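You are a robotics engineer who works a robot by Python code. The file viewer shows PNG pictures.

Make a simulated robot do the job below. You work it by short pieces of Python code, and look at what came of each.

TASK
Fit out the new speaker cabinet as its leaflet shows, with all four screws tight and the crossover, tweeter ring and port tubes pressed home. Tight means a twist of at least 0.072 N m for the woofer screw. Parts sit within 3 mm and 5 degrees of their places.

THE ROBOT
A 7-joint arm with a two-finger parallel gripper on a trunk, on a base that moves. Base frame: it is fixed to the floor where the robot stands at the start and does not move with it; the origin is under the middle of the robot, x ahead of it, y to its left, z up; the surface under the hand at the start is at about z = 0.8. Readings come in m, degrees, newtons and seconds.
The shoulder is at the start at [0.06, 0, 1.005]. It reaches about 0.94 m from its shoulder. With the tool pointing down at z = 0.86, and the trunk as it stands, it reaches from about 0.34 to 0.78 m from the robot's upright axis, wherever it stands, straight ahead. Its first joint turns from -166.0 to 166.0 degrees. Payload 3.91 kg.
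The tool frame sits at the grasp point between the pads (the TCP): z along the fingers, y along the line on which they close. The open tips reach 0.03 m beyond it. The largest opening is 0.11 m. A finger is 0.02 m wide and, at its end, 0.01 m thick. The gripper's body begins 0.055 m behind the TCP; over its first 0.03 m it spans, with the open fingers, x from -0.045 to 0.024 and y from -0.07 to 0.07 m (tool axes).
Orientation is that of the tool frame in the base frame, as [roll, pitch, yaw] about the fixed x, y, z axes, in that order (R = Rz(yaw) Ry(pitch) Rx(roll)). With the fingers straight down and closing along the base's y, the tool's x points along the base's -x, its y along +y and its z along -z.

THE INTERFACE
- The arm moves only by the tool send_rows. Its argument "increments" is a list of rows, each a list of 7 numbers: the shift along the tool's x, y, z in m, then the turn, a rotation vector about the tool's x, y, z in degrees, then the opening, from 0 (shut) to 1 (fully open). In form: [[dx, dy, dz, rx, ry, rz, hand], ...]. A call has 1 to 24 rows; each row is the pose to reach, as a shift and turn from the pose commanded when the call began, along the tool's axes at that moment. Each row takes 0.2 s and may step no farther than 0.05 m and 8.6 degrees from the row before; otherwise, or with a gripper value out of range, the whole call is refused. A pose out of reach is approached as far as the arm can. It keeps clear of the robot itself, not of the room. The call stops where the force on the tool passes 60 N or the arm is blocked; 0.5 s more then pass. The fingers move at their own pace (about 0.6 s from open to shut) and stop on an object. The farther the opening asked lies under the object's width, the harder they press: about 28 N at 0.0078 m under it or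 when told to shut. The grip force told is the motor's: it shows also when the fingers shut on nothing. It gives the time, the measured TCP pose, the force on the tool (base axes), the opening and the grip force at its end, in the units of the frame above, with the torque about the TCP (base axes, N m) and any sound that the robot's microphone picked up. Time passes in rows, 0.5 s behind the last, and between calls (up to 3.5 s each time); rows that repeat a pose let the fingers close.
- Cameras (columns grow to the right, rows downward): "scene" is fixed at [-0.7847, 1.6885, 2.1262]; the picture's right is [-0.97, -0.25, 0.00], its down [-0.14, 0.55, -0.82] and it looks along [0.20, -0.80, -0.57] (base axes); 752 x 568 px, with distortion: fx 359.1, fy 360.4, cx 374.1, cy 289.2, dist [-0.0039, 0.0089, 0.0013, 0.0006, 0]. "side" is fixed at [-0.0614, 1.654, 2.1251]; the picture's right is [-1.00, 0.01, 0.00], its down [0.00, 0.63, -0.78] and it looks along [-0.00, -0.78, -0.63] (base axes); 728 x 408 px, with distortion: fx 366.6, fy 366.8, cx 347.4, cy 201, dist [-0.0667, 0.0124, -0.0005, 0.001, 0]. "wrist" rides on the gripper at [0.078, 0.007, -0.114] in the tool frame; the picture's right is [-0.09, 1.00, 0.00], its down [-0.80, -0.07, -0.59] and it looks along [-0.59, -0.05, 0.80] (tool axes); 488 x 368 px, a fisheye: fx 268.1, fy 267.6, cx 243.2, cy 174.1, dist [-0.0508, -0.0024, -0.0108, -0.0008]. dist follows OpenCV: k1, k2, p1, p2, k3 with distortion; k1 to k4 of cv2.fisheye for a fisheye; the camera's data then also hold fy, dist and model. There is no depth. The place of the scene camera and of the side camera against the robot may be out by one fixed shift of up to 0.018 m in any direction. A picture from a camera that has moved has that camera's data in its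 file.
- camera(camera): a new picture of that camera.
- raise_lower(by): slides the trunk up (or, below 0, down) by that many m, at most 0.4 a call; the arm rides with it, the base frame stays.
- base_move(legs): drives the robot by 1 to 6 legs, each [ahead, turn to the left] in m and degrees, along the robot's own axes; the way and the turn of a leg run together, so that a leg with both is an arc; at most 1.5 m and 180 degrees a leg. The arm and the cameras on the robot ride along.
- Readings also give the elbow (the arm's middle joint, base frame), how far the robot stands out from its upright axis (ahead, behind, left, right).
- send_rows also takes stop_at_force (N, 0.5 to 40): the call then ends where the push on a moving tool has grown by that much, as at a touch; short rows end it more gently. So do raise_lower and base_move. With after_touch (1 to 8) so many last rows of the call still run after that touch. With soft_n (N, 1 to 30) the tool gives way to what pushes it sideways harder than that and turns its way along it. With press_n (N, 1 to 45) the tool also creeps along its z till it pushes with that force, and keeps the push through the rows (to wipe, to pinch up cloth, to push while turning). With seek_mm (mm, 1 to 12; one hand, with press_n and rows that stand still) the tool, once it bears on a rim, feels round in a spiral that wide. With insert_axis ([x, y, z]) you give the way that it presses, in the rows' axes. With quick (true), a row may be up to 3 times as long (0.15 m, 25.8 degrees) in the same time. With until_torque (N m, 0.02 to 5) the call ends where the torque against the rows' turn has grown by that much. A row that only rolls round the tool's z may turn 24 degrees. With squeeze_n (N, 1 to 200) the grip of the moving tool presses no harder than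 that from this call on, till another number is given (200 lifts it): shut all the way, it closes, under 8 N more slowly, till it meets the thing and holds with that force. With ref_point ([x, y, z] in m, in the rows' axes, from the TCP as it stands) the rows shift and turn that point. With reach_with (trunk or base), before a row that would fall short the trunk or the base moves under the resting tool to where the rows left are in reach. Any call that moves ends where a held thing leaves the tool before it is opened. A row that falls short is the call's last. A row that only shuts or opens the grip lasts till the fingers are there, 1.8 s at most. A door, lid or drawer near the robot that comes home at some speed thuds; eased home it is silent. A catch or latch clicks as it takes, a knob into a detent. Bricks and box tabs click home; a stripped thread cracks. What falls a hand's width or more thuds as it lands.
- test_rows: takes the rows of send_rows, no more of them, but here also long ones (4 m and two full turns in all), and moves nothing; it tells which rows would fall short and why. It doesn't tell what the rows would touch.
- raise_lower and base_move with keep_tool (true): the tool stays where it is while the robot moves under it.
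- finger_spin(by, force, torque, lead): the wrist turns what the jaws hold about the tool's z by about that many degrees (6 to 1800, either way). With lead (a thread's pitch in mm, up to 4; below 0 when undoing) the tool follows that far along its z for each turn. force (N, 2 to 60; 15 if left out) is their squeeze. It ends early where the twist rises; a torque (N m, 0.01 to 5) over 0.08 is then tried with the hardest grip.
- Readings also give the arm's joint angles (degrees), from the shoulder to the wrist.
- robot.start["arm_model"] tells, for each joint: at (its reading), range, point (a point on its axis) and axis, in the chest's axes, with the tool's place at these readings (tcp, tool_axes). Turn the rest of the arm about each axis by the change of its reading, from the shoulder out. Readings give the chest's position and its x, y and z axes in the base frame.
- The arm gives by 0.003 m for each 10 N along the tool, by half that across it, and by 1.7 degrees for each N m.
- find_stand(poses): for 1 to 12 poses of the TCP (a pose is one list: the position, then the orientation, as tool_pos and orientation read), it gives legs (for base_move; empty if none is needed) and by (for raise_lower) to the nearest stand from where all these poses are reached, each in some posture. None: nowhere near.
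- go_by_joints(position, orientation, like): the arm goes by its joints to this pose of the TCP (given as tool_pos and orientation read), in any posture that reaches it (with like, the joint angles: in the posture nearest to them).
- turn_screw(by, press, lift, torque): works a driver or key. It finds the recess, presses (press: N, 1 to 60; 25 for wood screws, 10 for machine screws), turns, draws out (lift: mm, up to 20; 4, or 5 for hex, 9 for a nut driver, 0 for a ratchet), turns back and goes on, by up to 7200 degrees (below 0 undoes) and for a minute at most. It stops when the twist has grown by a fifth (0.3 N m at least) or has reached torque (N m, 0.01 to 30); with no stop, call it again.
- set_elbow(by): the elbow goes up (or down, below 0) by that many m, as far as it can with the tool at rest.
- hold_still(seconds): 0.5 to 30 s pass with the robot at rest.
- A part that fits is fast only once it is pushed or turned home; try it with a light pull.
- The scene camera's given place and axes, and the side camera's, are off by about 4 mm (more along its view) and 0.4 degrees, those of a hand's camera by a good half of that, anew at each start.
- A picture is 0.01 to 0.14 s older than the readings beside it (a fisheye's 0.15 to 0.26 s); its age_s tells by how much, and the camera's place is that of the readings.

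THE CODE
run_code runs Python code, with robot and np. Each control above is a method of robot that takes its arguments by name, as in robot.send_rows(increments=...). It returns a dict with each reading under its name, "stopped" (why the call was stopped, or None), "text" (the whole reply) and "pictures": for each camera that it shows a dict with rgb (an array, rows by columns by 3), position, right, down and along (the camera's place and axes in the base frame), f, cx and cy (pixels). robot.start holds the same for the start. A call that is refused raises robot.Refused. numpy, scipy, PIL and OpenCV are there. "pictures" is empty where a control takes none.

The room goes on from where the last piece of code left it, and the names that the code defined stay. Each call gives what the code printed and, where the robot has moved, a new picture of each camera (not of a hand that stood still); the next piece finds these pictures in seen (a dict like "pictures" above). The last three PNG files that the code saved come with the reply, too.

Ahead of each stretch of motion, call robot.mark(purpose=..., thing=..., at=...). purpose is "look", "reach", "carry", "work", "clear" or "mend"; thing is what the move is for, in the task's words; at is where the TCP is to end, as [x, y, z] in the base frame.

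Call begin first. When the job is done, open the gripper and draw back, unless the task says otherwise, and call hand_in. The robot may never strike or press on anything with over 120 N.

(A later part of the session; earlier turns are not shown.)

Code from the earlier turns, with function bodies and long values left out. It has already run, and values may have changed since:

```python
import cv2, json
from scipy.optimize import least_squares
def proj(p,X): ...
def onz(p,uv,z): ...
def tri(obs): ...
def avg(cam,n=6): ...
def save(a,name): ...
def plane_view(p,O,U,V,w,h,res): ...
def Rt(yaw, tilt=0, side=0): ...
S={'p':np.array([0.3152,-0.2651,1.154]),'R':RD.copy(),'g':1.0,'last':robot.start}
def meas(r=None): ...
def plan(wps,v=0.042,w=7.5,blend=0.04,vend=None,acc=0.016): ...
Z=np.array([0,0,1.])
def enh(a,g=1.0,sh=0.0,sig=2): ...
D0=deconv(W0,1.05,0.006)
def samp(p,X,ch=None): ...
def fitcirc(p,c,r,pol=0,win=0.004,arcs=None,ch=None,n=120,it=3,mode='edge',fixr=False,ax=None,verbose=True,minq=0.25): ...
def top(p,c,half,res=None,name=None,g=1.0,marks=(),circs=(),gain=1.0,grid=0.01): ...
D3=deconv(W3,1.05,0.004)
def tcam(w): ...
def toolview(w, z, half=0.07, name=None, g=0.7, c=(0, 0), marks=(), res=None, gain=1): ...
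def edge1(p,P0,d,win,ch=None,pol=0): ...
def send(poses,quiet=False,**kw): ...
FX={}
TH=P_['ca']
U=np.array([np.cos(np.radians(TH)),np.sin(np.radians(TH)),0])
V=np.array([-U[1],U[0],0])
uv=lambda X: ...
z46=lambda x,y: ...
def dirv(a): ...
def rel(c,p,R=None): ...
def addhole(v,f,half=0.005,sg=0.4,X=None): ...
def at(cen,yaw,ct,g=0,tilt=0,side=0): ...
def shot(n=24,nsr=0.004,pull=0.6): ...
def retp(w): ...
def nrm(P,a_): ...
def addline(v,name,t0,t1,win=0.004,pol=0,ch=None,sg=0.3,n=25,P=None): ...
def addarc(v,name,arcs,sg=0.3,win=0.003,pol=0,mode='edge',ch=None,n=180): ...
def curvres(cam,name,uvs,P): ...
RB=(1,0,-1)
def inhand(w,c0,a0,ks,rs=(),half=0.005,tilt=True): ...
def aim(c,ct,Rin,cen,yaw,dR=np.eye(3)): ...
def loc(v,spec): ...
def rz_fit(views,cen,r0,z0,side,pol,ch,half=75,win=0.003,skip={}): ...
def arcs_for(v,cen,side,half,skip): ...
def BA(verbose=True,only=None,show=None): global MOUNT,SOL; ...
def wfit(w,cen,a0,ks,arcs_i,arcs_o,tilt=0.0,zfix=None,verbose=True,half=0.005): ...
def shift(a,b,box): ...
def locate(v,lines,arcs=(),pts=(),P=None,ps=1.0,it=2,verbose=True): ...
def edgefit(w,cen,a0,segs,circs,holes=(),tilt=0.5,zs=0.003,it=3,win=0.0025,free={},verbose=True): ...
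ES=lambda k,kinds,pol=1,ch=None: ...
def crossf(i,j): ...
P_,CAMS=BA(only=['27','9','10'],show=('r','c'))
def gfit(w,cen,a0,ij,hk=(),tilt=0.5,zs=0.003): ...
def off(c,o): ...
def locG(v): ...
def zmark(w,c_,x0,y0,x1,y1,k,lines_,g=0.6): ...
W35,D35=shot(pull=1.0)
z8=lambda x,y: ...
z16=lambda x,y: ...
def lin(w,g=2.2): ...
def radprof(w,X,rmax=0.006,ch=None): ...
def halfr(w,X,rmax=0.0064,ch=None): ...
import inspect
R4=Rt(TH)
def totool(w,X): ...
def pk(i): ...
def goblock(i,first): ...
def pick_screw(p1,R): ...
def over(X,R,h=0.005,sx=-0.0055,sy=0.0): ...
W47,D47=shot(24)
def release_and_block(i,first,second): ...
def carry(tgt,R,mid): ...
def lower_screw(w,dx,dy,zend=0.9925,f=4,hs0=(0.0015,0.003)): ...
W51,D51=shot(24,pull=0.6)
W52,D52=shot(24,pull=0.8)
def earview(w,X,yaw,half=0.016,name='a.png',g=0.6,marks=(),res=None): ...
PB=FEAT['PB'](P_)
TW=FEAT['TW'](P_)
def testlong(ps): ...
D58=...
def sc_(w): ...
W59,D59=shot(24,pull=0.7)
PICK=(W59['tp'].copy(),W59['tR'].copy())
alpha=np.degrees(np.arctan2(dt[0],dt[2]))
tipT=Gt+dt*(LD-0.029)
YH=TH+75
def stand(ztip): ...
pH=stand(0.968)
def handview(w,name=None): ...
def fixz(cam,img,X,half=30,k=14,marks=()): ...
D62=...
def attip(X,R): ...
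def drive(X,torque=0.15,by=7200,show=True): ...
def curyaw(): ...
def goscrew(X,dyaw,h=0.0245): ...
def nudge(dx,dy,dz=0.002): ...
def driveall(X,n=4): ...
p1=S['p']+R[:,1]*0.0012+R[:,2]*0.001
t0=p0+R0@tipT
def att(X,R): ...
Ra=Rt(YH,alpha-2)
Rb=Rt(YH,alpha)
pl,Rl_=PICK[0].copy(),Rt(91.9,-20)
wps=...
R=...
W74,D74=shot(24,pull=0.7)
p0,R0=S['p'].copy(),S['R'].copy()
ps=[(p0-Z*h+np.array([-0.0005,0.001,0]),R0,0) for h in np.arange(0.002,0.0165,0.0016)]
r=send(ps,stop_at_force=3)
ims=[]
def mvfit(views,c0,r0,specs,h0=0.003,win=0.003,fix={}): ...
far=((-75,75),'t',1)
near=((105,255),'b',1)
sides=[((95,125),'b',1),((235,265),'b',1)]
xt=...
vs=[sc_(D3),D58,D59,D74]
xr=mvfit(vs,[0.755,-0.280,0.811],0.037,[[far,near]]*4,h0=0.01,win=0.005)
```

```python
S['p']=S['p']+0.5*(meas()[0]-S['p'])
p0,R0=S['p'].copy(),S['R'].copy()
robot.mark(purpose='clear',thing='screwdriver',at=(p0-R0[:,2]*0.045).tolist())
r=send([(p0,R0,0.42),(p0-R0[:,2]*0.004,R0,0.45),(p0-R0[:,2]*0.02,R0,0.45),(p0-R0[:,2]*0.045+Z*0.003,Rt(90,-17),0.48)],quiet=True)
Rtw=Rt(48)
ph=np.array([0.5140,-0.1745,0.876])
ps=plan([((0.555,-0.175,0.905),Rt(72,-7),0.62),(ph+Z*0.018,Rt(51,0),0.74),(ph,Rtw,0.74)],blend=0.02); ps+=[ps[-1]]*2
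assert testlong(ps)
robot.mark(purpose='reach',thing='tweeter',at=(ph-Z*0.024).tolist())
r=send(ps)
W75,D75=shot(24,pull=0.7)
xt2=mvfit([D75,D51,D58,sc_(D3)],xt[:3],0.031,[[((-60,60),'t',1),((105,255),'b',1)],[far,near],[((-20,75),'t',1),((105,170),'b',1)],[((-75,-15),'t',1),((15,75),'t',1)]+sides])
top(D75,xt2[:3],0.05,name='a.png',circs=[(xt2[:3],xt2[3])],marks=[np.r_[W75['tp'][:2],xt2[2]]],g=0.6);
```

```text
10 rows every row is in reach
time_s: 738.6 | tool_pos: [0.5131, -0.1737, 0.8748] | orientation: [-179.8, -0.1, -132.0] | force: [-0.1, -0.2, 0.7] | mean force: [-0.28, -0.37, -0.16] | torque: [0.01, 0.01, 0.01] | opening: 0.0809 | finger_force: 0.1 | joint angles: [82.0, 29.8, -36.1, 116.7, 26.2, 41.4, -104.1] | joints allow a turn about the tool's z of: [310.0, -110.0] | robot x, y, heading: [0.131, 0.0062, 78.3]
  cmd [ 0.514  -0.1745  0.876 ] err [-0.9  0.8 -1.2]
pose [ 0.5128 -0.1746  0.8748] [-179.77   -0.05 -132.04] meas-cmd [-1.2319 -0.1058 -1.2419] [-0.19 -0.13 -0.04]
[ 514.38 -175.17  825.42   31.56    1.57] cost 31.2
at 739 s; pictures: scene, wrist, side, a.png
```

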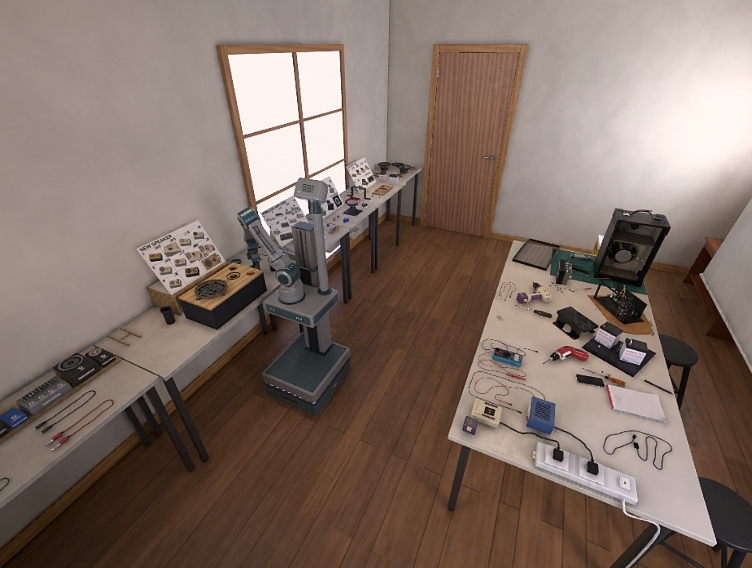

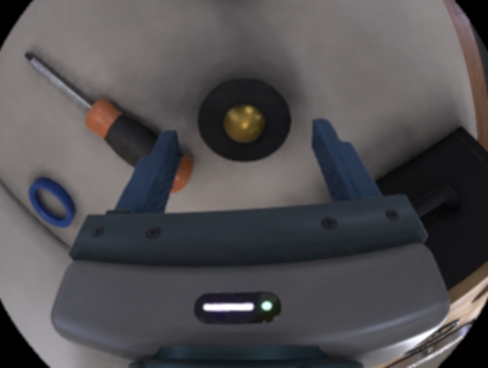

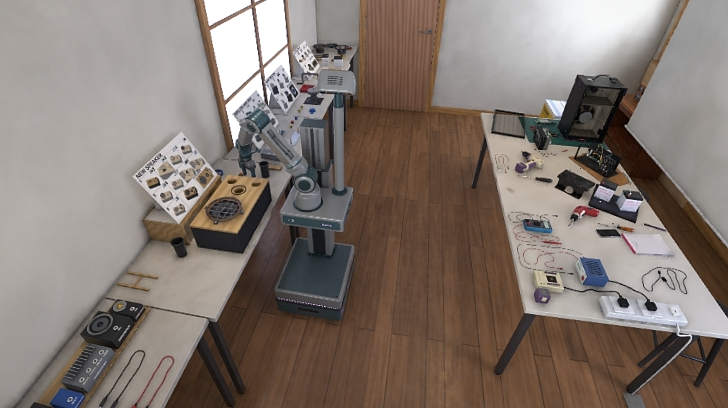

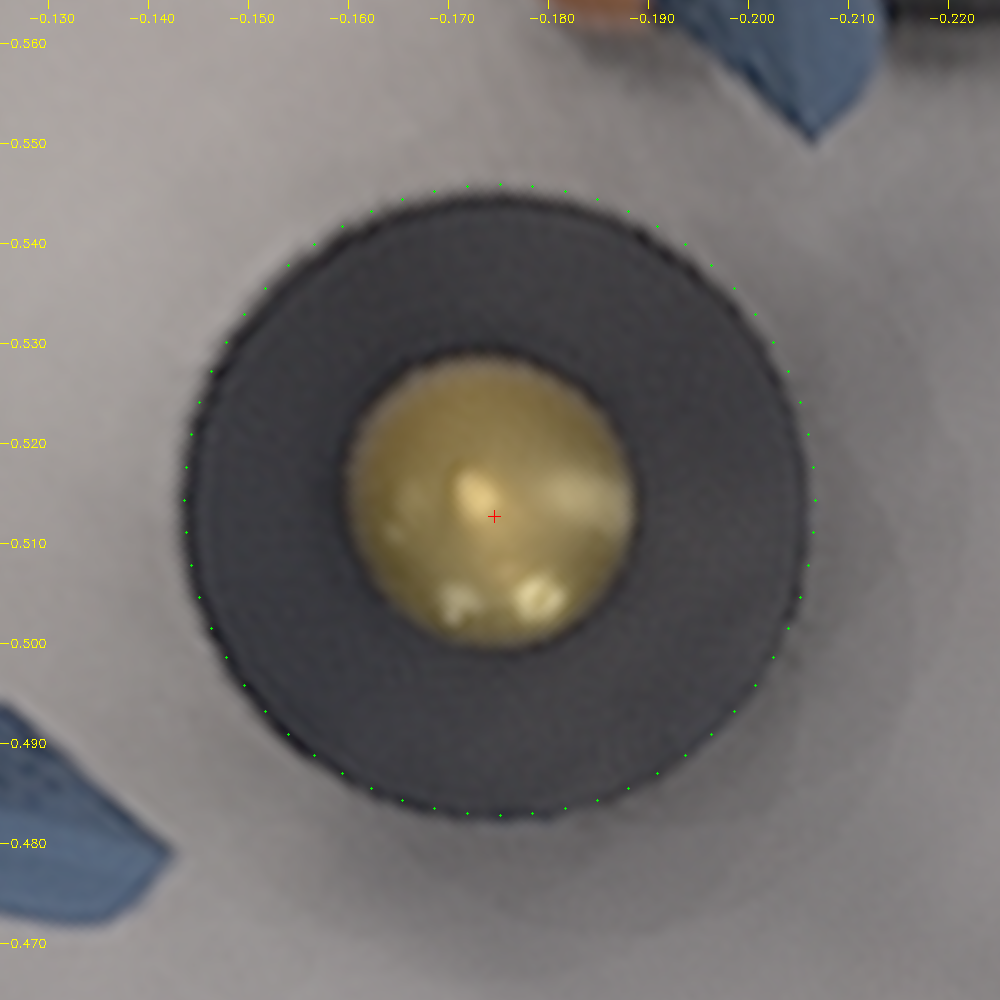

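```python
tg=np.array([0.5138,-0.1748,0.8500]); pc=S['p']+(tg-W75['tp']); R=S['R']
ps=plan([(pc+Z*0.012,R,0.70),(pc,R,0.66)],vend=0.005,acc=0.01); ps+=[ps[-1]]+[(pc,R,0)]*2
r=send(ps)
W76,D76=shot(24,pull=0.6)
zt=W76['tp'][2]-xt2[2]
toolview(D76,zt,0.045,'a.png',marks=[(0,0,zt)],g=0.6)
c_,r_,_=fitcirc(tcam(D76),(0,0,zt),0.031,pol=1,arcs=[(120,240),(-60,60)],win=0.003); print(zt)
```

```text
time_s: 740.5 | tool_pos: [0.5133, -0.1745, 0.8511] | orientation: [-179.9, -0.1, -132.0] | force: [0.0, 0.2, 0.6] | mean force: [-0.11, 0.31, 0.16] | torque: [0.02, 0.02, 0.0] | opening: 0.0626 | finger_force: 28.0 | joint angles: [83.0, 32.7, -35.0, 117.0, 29.4, 38.9, -106.7] | joints allow a turn about the tool's z of: [310.0, -120.0] | robot x, y, heading: [0.131, 0.0062, 78.3]
  cmd [ 0.5142 -0.1748  0.8504] err [-0.8696  0.2683  0.7274]
pose [ 0.5138 -0.175   0.8514] [-179.9    -0.11 -131.98] meas-cmd [-0.3433 -0.2526  1.058 ] [-0.08  0.04  0.03]
circ [-0.0003  0.0001  0.026 ] r 0.0317 n 82 mad 0.10
0.026014272689876328
at 741 s; pictures: scene, wrist, side, a.png
```

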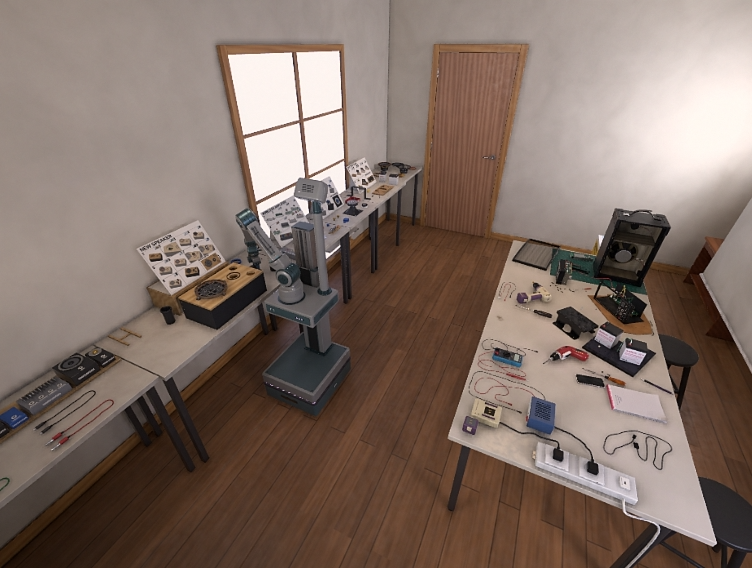

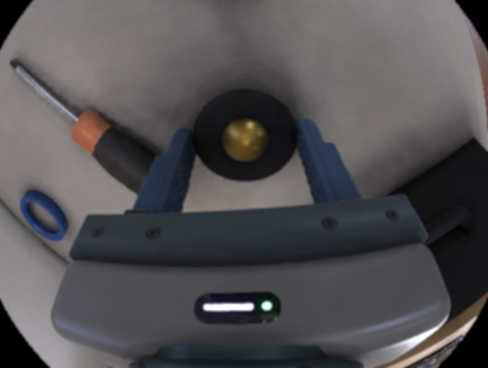

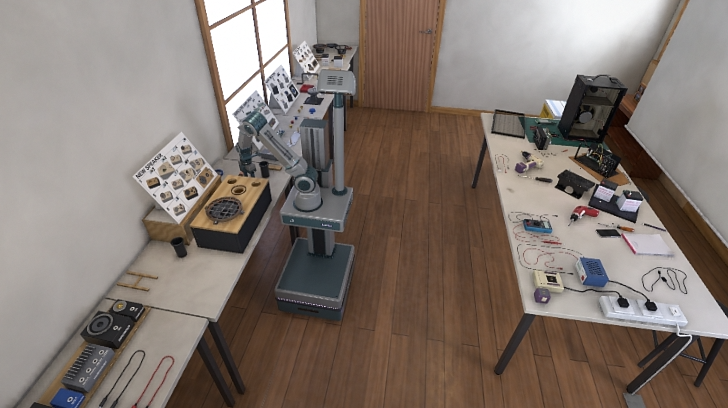

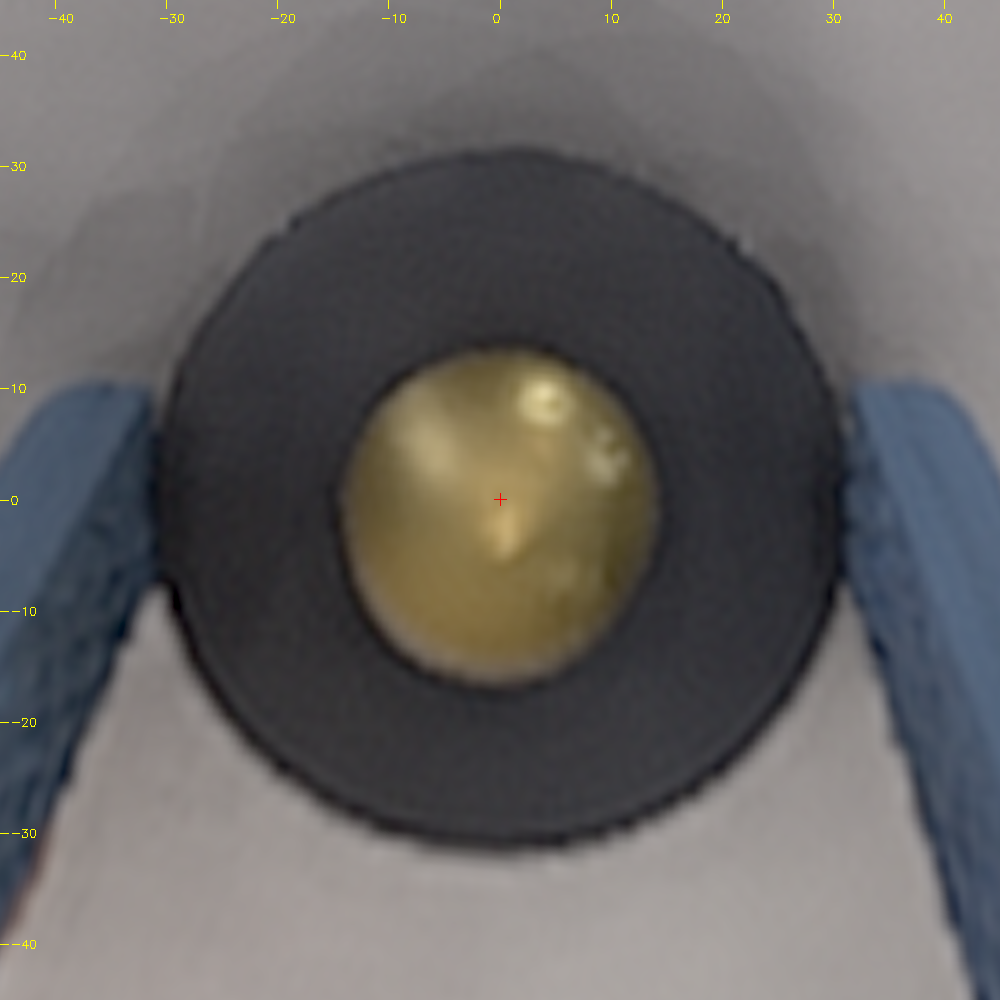

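```python
TW0=np.r_[TW[:2],P_['cz']]
p0,R0=S['p'].copy(),S['R'].copy()
tgt=TW0+Z*0.060
ps=plan([(p0+Z*0.05,R0),(p0+np.array([0,0.02,0.17]),R0),((0.508,-0.05,1.045),R0),(tgt+np.array([0,-0.015,0.025]),R0),(tgt,R0)],acc=0.012,v=0.036,blend=0.03); ps+=[ps[-1]]*2
assert testlong(ps)
robot.mark(purpose='carry',thing='tweeter',at=(TW0+Z*0.035).tolist())
r=send(ps)
W77,D77=shot(24,pull=0.6)
c_,r_,_=fitcirc(tcam(D77),(0,0,zt),0.031,pol=1,arcs=[(120,240),(-60,60)],win=0.003)
top(D77,TW,0.06,name='a.png',circs=[(TW,0.0365),(TW,0.040),(TW0,0.0245)],marks=[np.r_[W77['tp'][:2],TW[2]]],g=0.6);
```

```text
16 rows every row is in reach
time_s: 743.8 | tool_pos: [0.5025, 0.0914, 1.0117] | orientation: [-179.9, -0.2, -132.0] | force: [0.9, -0.2, -2.5] | mean force: [0.1, 0.61, -2.72] | torque: [0.01, -0.03, 0.0] | opening: 0.0626 | finger_force: 28.0 | joint angles: [43.8, 2.5, -31.5, 122.4, 1.4, 55.5, -45.6] | joints allow a turn about the tool's z of: [220.0, -120.0] | robot x, y, heading: [0.131, 0.0062, 78.3]
  cmd [0.5015 0.0898 1.0112] err [0.9952 1.5723 0.5478]
pose [0.5028 0.0907 1.0117] [-179.87   -0.14 -131.99] meas-cmd [1.3373 0.8425 0.5058] [-0.09  0.03  0.02]
circ [-0.0003  0.0001  0.026 ] r 0.0319 n 80 mad 0.15
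at 744 s; pictures: scene, wrist, side, a.png
```

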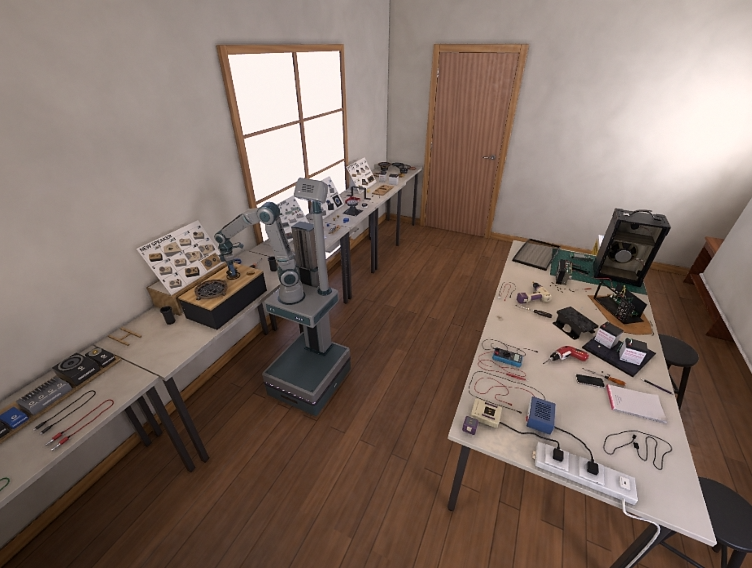

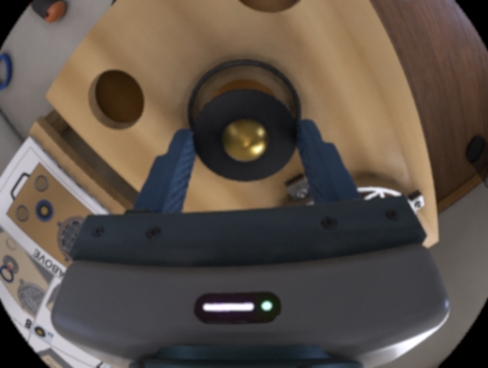

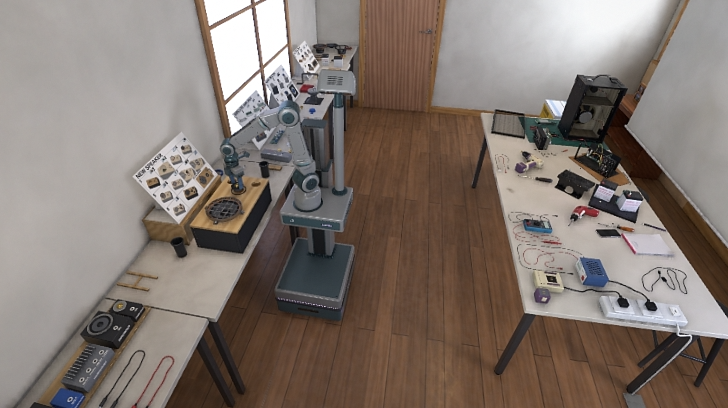

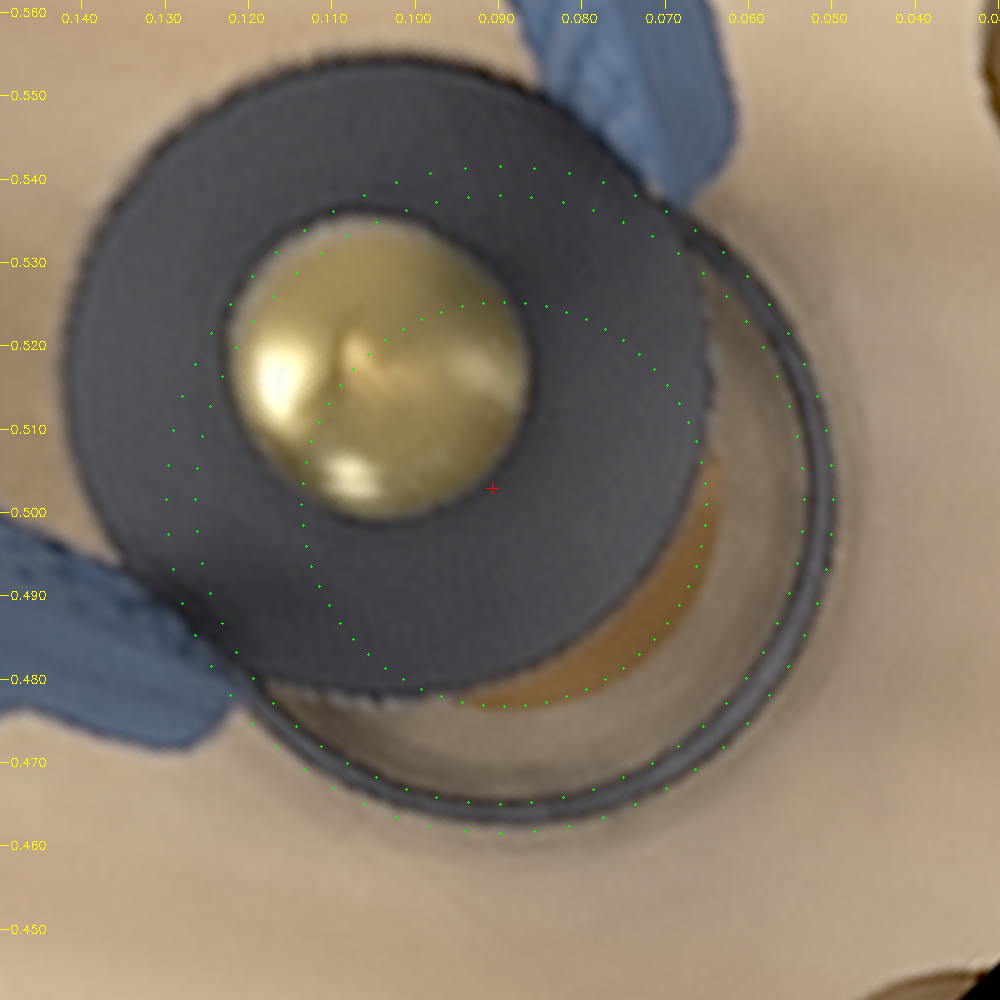

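```python
c_,r_,_=fitcirc(D77,TW,0.038,pol=0,arcs=[(145,310)],mode='dark',win=0.003,fixr=True)
c2,r2,_=fitcirc(D77,TW0,0.0245,pol=1,arcs=[(190,270)],win=0.002,fixr=True)
fl=W77['tp']+W77['tR']@np.array([-0.0006,0.0001,0.045])
dxy=np.r_[((c_+c2)/2-fl)[:2],0]; print(dxy)
p1=S['p']+dxy; R=S['R']; z0=W77['tp'][2]
zs=[1.009,1.005,1.001,0.997,0.993,0.990,0.988,0.9865,0.9855,0.9845,0.9845]
ps=[(p1+Z*(z-z0),R,0) for z in zs]
r=send(ps,stop_at_force=3)
W78,D78=shot(24,pull=0.6)
top(D78,TW,0.06,name='a.png',circs=[(TW,0.0365),(TW,0.040)],marks=[np.r_[W78['tp'][:2],TW[2]]],g=0.6);
```

```text
circ [0.5029 0.0903 0.9528] r 0.0380 n 55 mad 0.18
circ [0.5013 0.0883 0.9512] r 0.0245 n 27 mad 0.10
[-0.0011 -0.0018  0.    ]
time_s: 746.5 | tool_pos: [0.5013, 0.0881, 0.9858] | orientation: [-179.8, -0.1, -131.9] | force: [-0.1, -0.3, -2.9] | torque: [0.0, 0.0, -0.01] | opening: 0.0626 | finger_force: 28.0 | joint angles: [44.5, 4.8, -31.8, 125.0, 3.0, 51.0, -47.7] | joints allow a turn about the tool's z of: [220.0, -120.0] | robot x, y, heading: [0.131, 0.0062, 78.3] | stopped in row 11: the force on the tool changed by as much as was asked; the commanded pose now lies on the row's line, as far along as the tool got
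  cmd [0.5012 0.0886 0.9858] err [ 0.0529 -0.477   0.    ]
pose [0.5017 0.0875 0.9854] [-179.78   -0.1  -132.  ] meas-cmd [ 0.4066 -1.0994 -0.3533] [-0.1  -0.07 -0.  ]
at 746 s; pictures: scene, wrist, side, a.png
```

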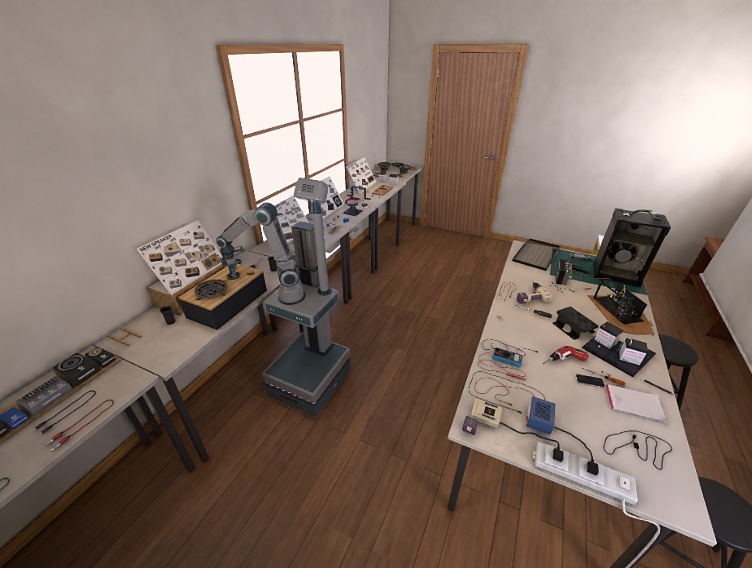

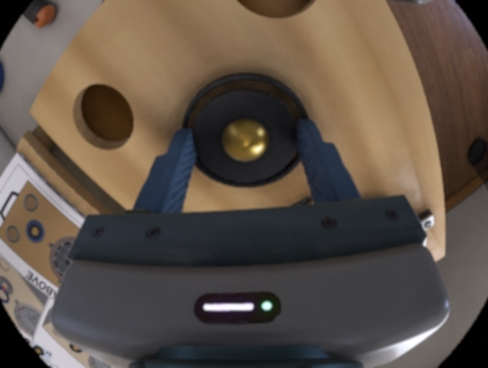

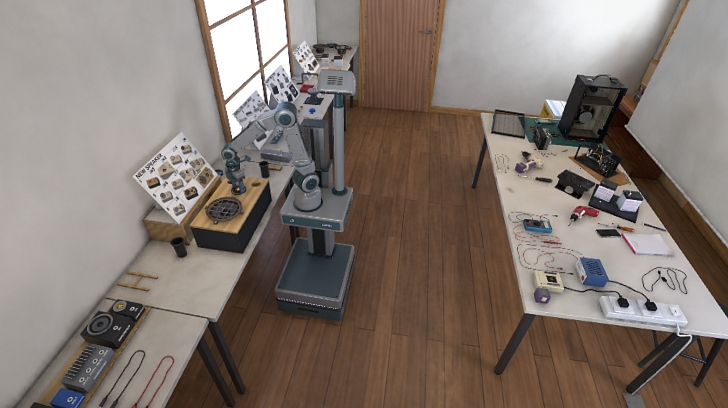

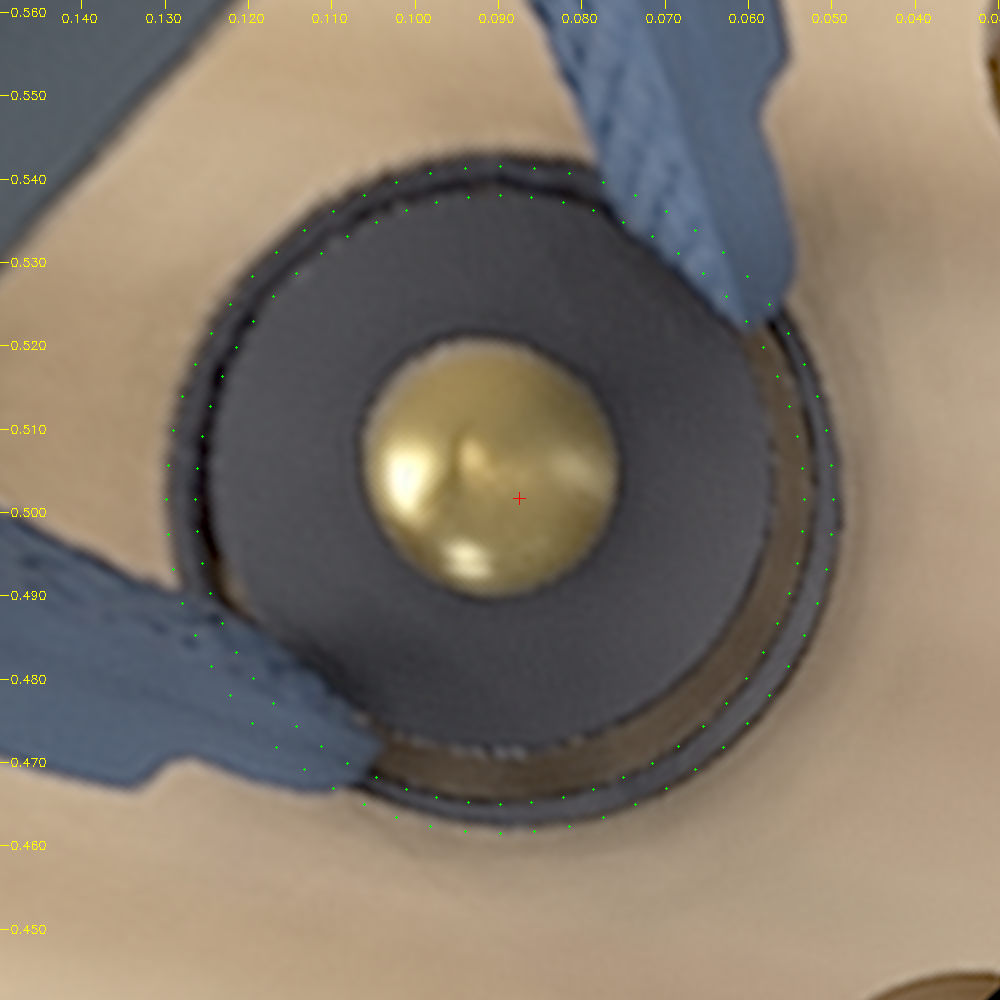

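```python
p0,R0=S['p'].copy(),S['R'].copy()
robot.mark(purpose='clear',thing='tweeter',at=(p0+Z*0.035).tolist())
r=send([(p0,R0,0.585),(p0+Z*0.0003,R0,0.61),(p0+Z*0.003,R0,0.64),(p0+Z*0.015,R0,0.66),(p0+Z*0.032,R0,0.68)]); print(r['text'])
W79,D79=shot(24,pull=0.6)
cs,rs,_=fitcirc(D79,TW0+Z*0.004,0.0398,pol=1,win=0.003)
cf,rf,_=fitcirc(D79,TW0+Z*0.003,0.0315,pol=1,win=0.002,arcs=[(120,330)])
top(D79,TW0+Z*0.003,0.05,name='a.png',circs=[(cs,rs),(cf,rf)],g=0.6);
def uvview(w,c,half,name,g=0.7):
    O=np.array(c)+U*half+V*half
    a=np.ascontiguousarray(enh(plane_view(w,O,-V,-U,2*half,2*half,2*half/900),g)).astype(np.uint8); u0,v0=uv(O); res=2*half/900
    for u in np.arange(np.ceil((u0-2*half)*50),u0*50)/50: i=int((u0-u)/res); cv2.line(a,(0,i),(8,i),(255,255,0),1); cv2.putText(a,'%.2f'%u,(10,i+4),0,0.4,(255,255,0),1)
    for v in np.arange(np.ceil((v0-2*half)*25),v0*25)/25: j=int((v0-v)/res); cv2.line(a,(j,0),(j,8),(255,255,0),1); cv2.putText(a,'%.2f'%v,(j-15,22),0,0.4,(255,255,0),1)
    save(a,name)
uvview(D58,(0.76,-0.27,0.801),0.17,'b.png')
X,e=tri([(FX['side'],(232,150)),(FX['scene'],(257,247))]); print(X,uv(X),e)
sc=avg('scene',6); sd=avg('side',6)
save(np.hstack([fixz('scene',sc,xr[:3]+Z*0.15,half=50,k=7,marks=[xr[:3],xr[:3]+Z*0.3]),fixz('side',sd,xr[:3]+Z*0.15,half=50,k=7,marks=[xr[:3],xr[:3]+Z*0.3])]),'c.png')
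```

```text
time_s: 748.1 | tool_pos: [0.5026, 0.0899, 1.016] | orientation: [-179.8, 0.0, -131.9] | force: [-0.7, 0.3, -0.4] | torque: [0.01, -0.02, 0.0] | opening: 0.0743 | finger_force: 0.0 | joint angles: [43.7, 2.0, -31.7, 121.8, 1.1, 56.5, -45.6] | joints allow a turn about the tool's z of: [220.0, -120.0] | robot x, y, heading: [0.131, 0.0062, 78.3]
  cmd [0.5015 0.0879 1.0176] err [ 1.1089  1.9826 -1.588 ]
time_s: 748.1
tool_pos: [0.5026, 0.0899, 1.016]
orientation: [-179.8, 0.0, -131.9]
force: [-0.7, 0.3, -0.4]
torque: [0.01, -0.02, 0.0]
opening: 0.0743
finger_force: 0.0
joint angles: [43.7, 2.0, -31.7, 121.8, 1.1, 56.5, -45.6]
elbow: [0.1892, 0.0748, 1.3815]
joints allow a turn about the tool's z of: [220.0, -120.0]
trunk travel left (down, up): [-0.45, 0.16]
robot x, y, heading: [0.131, 0.0062, 78.3]
stands out: [0.254, 0.256, 0.258, 0.41]
chest position: [0.1293, 0.007, 1.0058]
chest axes: [[0.1994, 0.9799, 0.0001], [-0.9799, 0.1994, -0.0001], [-0.0001, -0.0001, 1.0]]
pose [0.5027 0.09   1.016 ] [-179.89    0.   -131.91] meas-cmd [ 1.2425  2.1138 -1.5842] [ 0.08 -0.04  0.08]
circ [0.5019 0.0906 0.9552] r 0.0406 n 120 mad 0.20
circ [0.502  0.0896 0.9542] r 0.0325 n 65 mad 0.15
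[ 0.7044 -0.5188  0.8167] [ 0.7887 -0.3785] [[0.1, 1.6], [0.1, -1.4]]
at 748 s; pictures: scene, wrist, side, a.png, b.png, c.png
```

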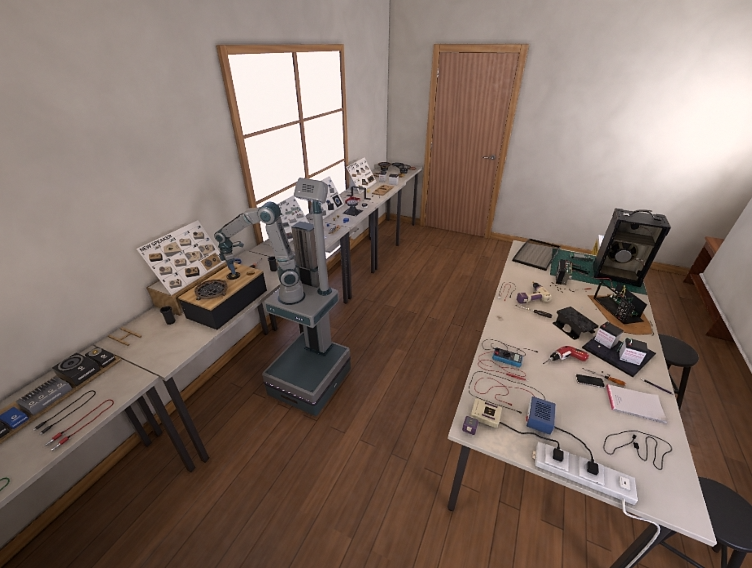

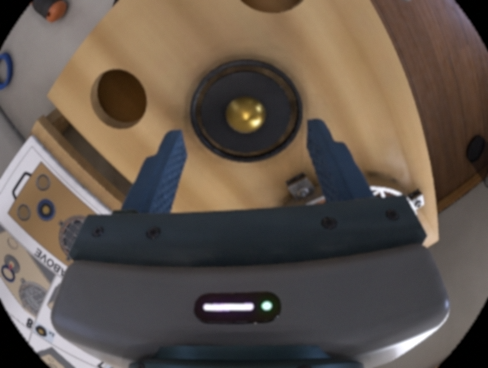

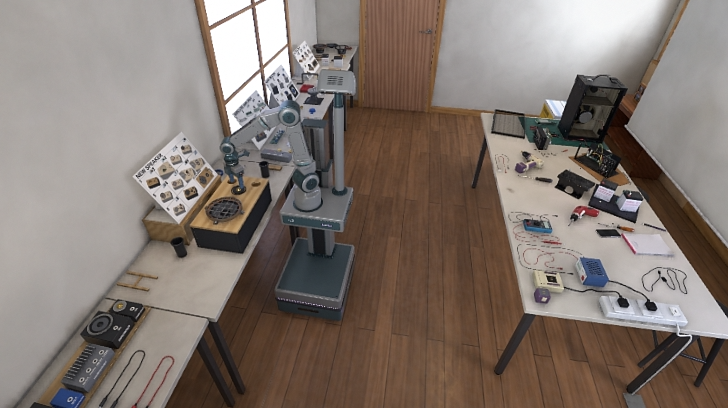

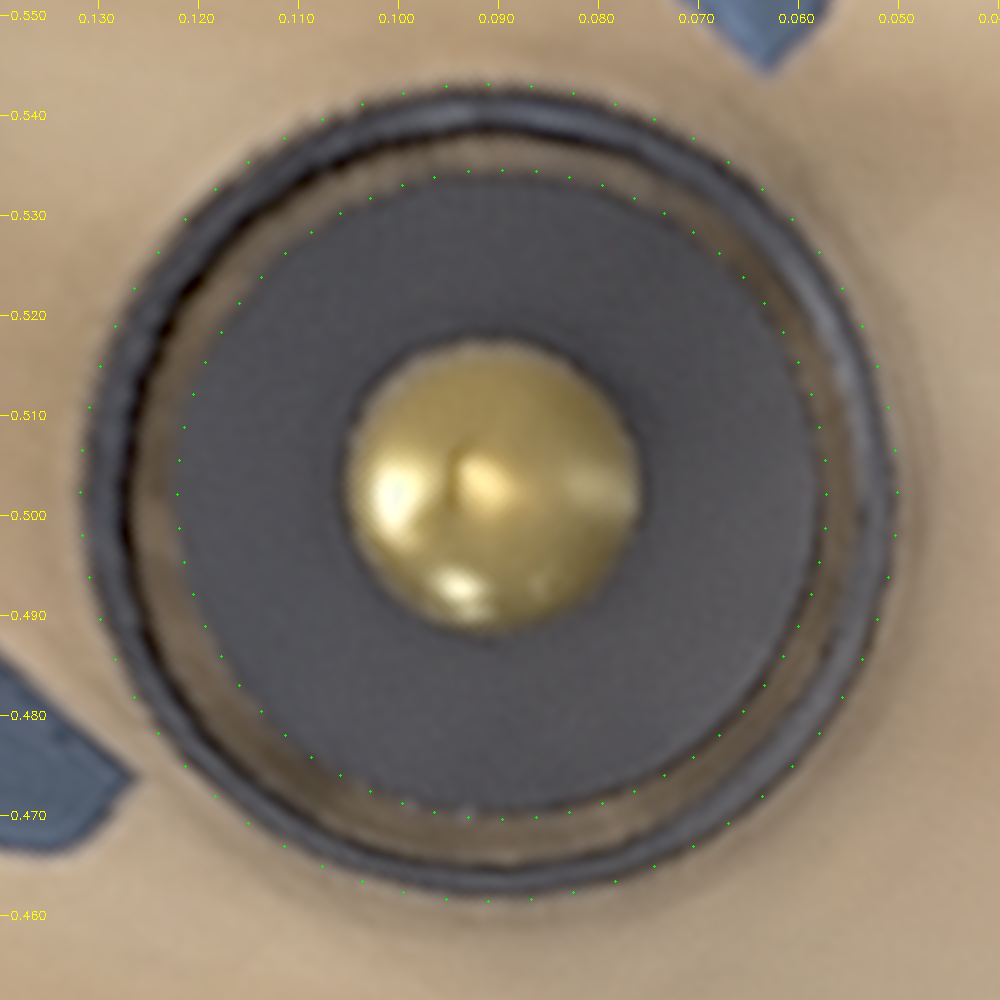

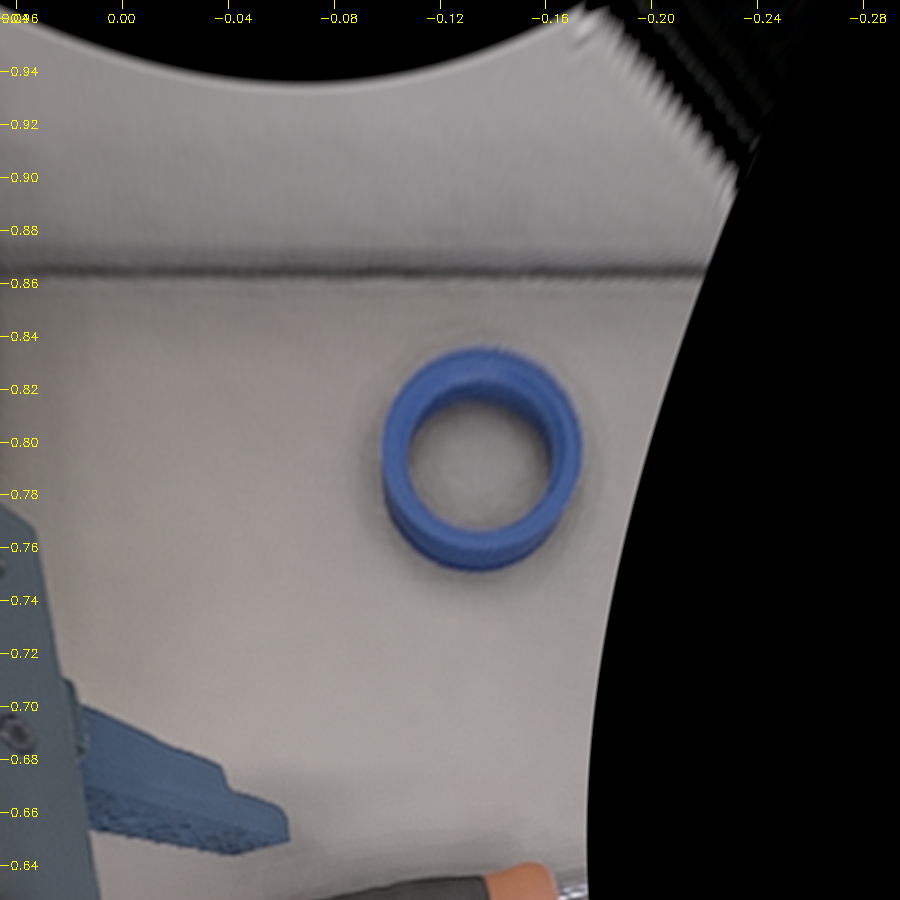

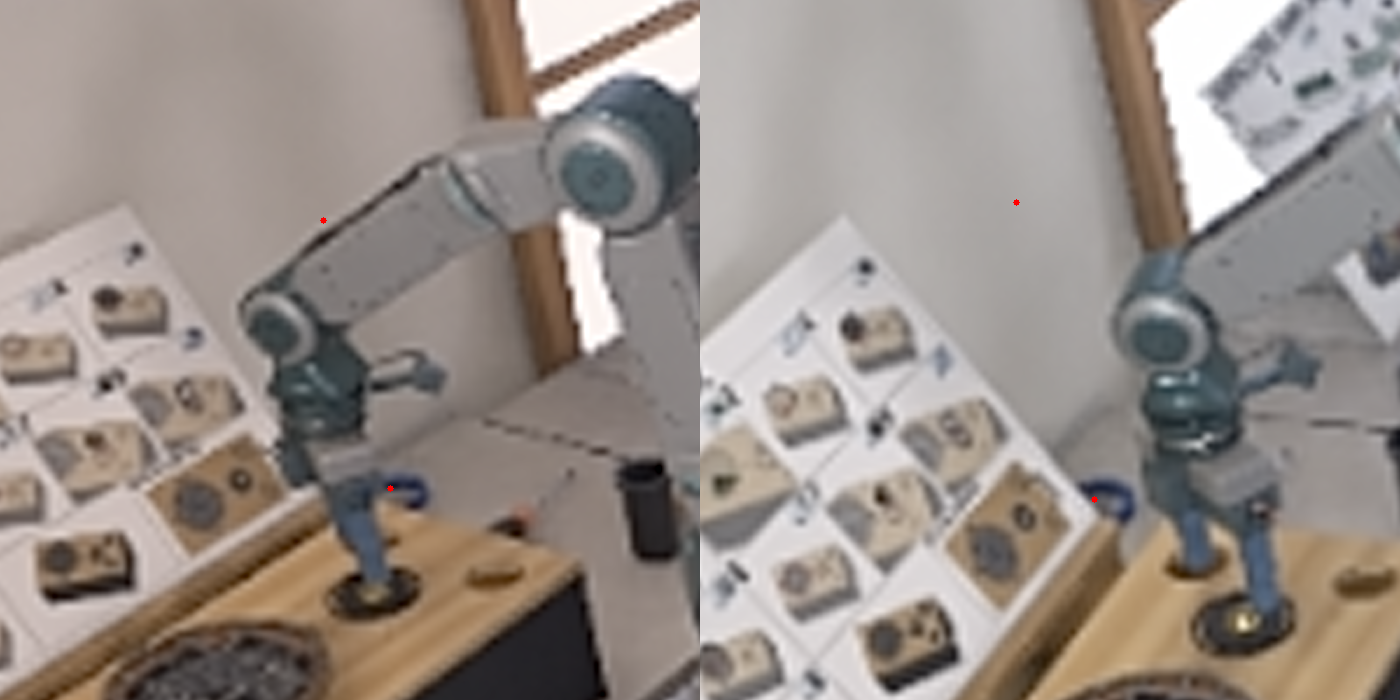

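```python
RG=np.array([0.7457,-0.2773,0.8142])
ph=np.r_[RG[:2],0.868]
ps=plan([((0.53,0.03,1.045),Rt(38),0.72),((0.62,-0.15,1.03),Rt(10),0.8),(ph+np.array([-0.025,0.015,0.08]),Rt(TH+2),0.85),(ph+Z*0.025,R4,0.85),(ph,R4,0.85)]); ps+=[ps[-1]]*2
assert testlong(ps+[(np.r_[RG[:2],0.836],R4,0.85)])
robot.mark(purpose='reach',thing='tweeter ring',at=np.r_[RG[:2],0.838].tolist())
r=send(ps); print(r['elbow'])
W80,D80=shot(24,pull=0.7)
xr2=mvfit([D80,D58,D74,D75],RG,0.0355,[[((-60,60),'t',1),((105,255),'b',1)],[far,near],[far,near],[far,near]],h0=0.012,win=0.004)
top(D80,xr2[:3],0.05,name='a.png',circs=[(xr2[:3],xr2[3]),(xr2[:3]-Z*xr2[4],xr2[3])],marks=[np.r_[W80['tp'][:2],xr2[2]]],g=0.6);
```

```text
18 rows every row is in reach
time_s: 751.9 | tool_pos: [0.746, -0.2787, 0.8683] | orientation: [-179.8, -0.1, 169.0] | force: [-0.4, -0.7, -1.2] | mean force: [-0.09, 0.55, -0.19] | torque: [0.0, 0.03, -0.04] | opening: 0.0937 | finger_force: 0.1 | joint angles: [94.8, 65.9, -36.8, 47.0, 34.4, 75.1, -32.3] | joints allow a turn about the tool's z of: [210.0, -150.0] | robot x, y, heading: [0.131, 0.0062, 78.3]
  cmd [ 0.7457 -0.2773  0.868 ] err [ 0.3 -1.4  0.3]
[0.478, -0.0538, 1.1344]
pose [ 0.7463 -0.278   0.8679] [-179.87   -0.07  169.01] meas-cmd [ 0.6189 -0.6733 -0.1226] [-0.11  0.09 -0.26]
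[ 747.9  -277.43  813.02   36.     11.92] cost 82.0
at 752 s; pictures: scene, wrist, side, a.png
```

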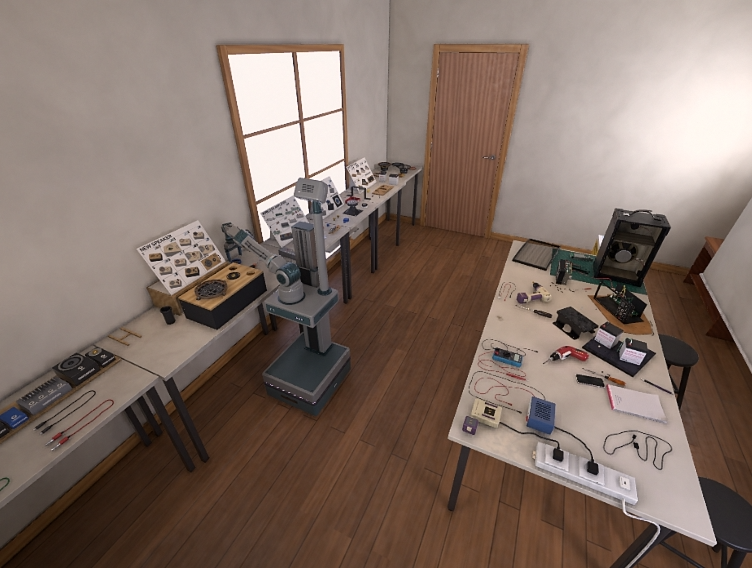

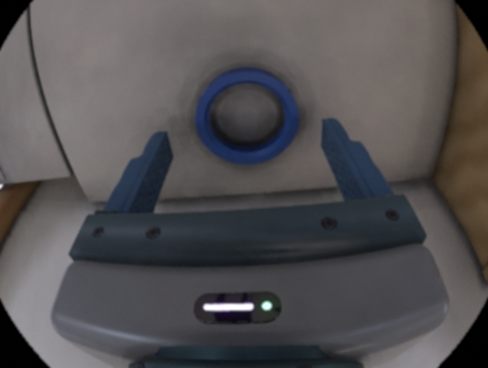

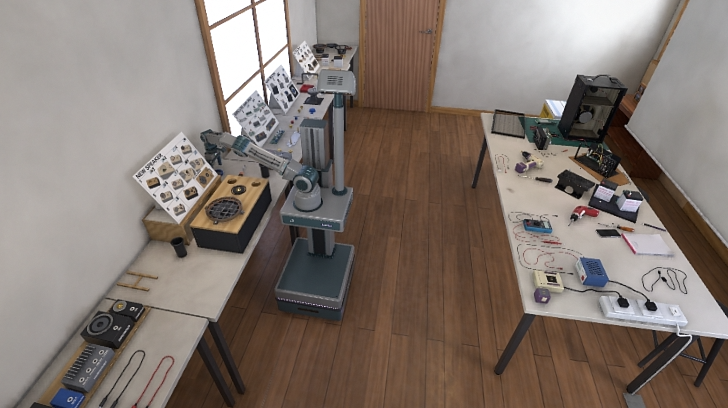

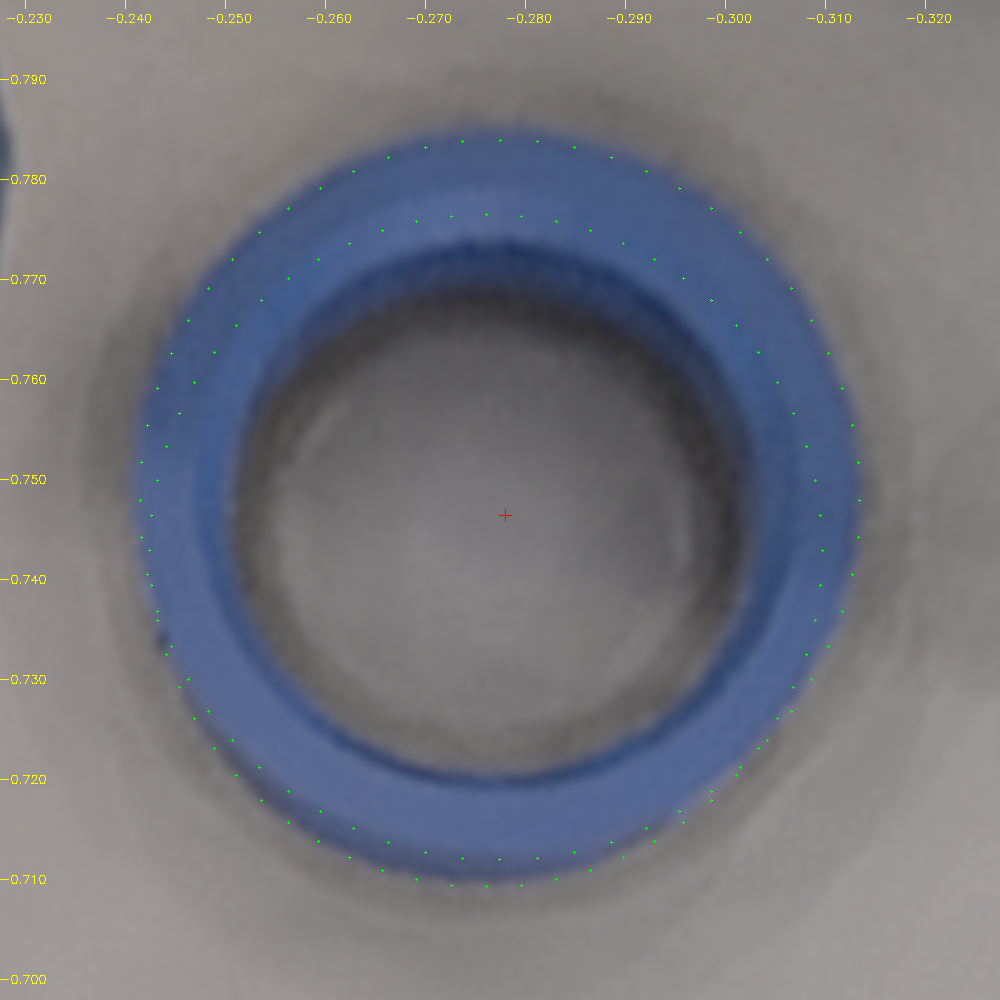

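```python
tg=np.array([0.7486,-0.2773,0.8360]); pc=S['p']+(tg-W80['tp']); R=S['R']
ps=plan([(pc+Z*0.012,R,0.80),(pc,R,0.75)],vend=0.005,acc=0.01); ps+=[ps[-1]]+[(pc,R,0)]*2
r=send(ps)
W81,D81=shot(24,pull=0.6)
zt=W81['tp'][2]-0.813
toolview(D81,zt,0.05,'a.png',marks=[(0,0,zt)],g=0.6)
BL=np.array([-0.7,-0.3,1.0])
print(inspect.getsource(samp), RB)
c_,r_,_=fitcirc(tcam(D81),(0,0,zt),0.036,pol=1,arcs=[(115,245)],win=0.003,ch=RB); print(zt)
c_,r_,_=fitcirc(tcam(D81),(0,0,zt+0.012),0.036,pol=1,arcs=[(-65,65)],win=0.003,ch=RB)
```

```text
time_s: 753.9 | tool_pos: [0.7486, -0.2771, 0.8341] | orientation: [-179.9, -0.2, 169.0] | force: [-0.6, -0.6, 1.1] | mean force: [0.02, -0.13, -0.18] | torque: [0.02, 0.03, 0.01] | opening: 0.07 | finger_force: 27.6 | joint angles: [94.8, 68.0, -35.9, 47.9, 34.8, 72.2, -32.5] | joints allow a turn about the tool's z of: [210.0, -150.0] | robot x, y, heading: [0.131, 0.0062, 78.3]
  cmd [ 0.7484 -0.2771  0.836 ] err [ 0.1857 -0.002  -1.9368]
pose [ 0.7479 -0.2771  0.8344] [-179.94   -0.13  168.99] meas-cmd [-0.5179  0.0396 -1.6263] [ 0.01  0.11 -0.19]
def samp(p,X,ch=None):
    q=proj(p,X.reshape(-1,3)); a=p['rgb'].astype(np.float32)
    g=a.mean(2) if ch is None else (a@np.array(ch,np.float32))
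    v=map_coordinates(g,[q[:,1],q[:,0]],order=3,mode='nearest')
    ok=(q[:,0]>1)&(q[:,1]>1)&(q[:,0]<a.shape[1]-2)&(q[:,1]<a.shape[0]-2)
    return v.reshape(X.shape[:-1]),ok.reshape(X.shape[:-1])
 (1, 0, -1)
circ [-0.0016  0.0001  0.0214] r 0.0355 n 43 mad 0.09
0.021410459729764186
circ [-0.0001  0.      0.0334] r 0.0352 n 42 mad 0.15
at 754 s; pictures: scene, wrist, side, a.png
```

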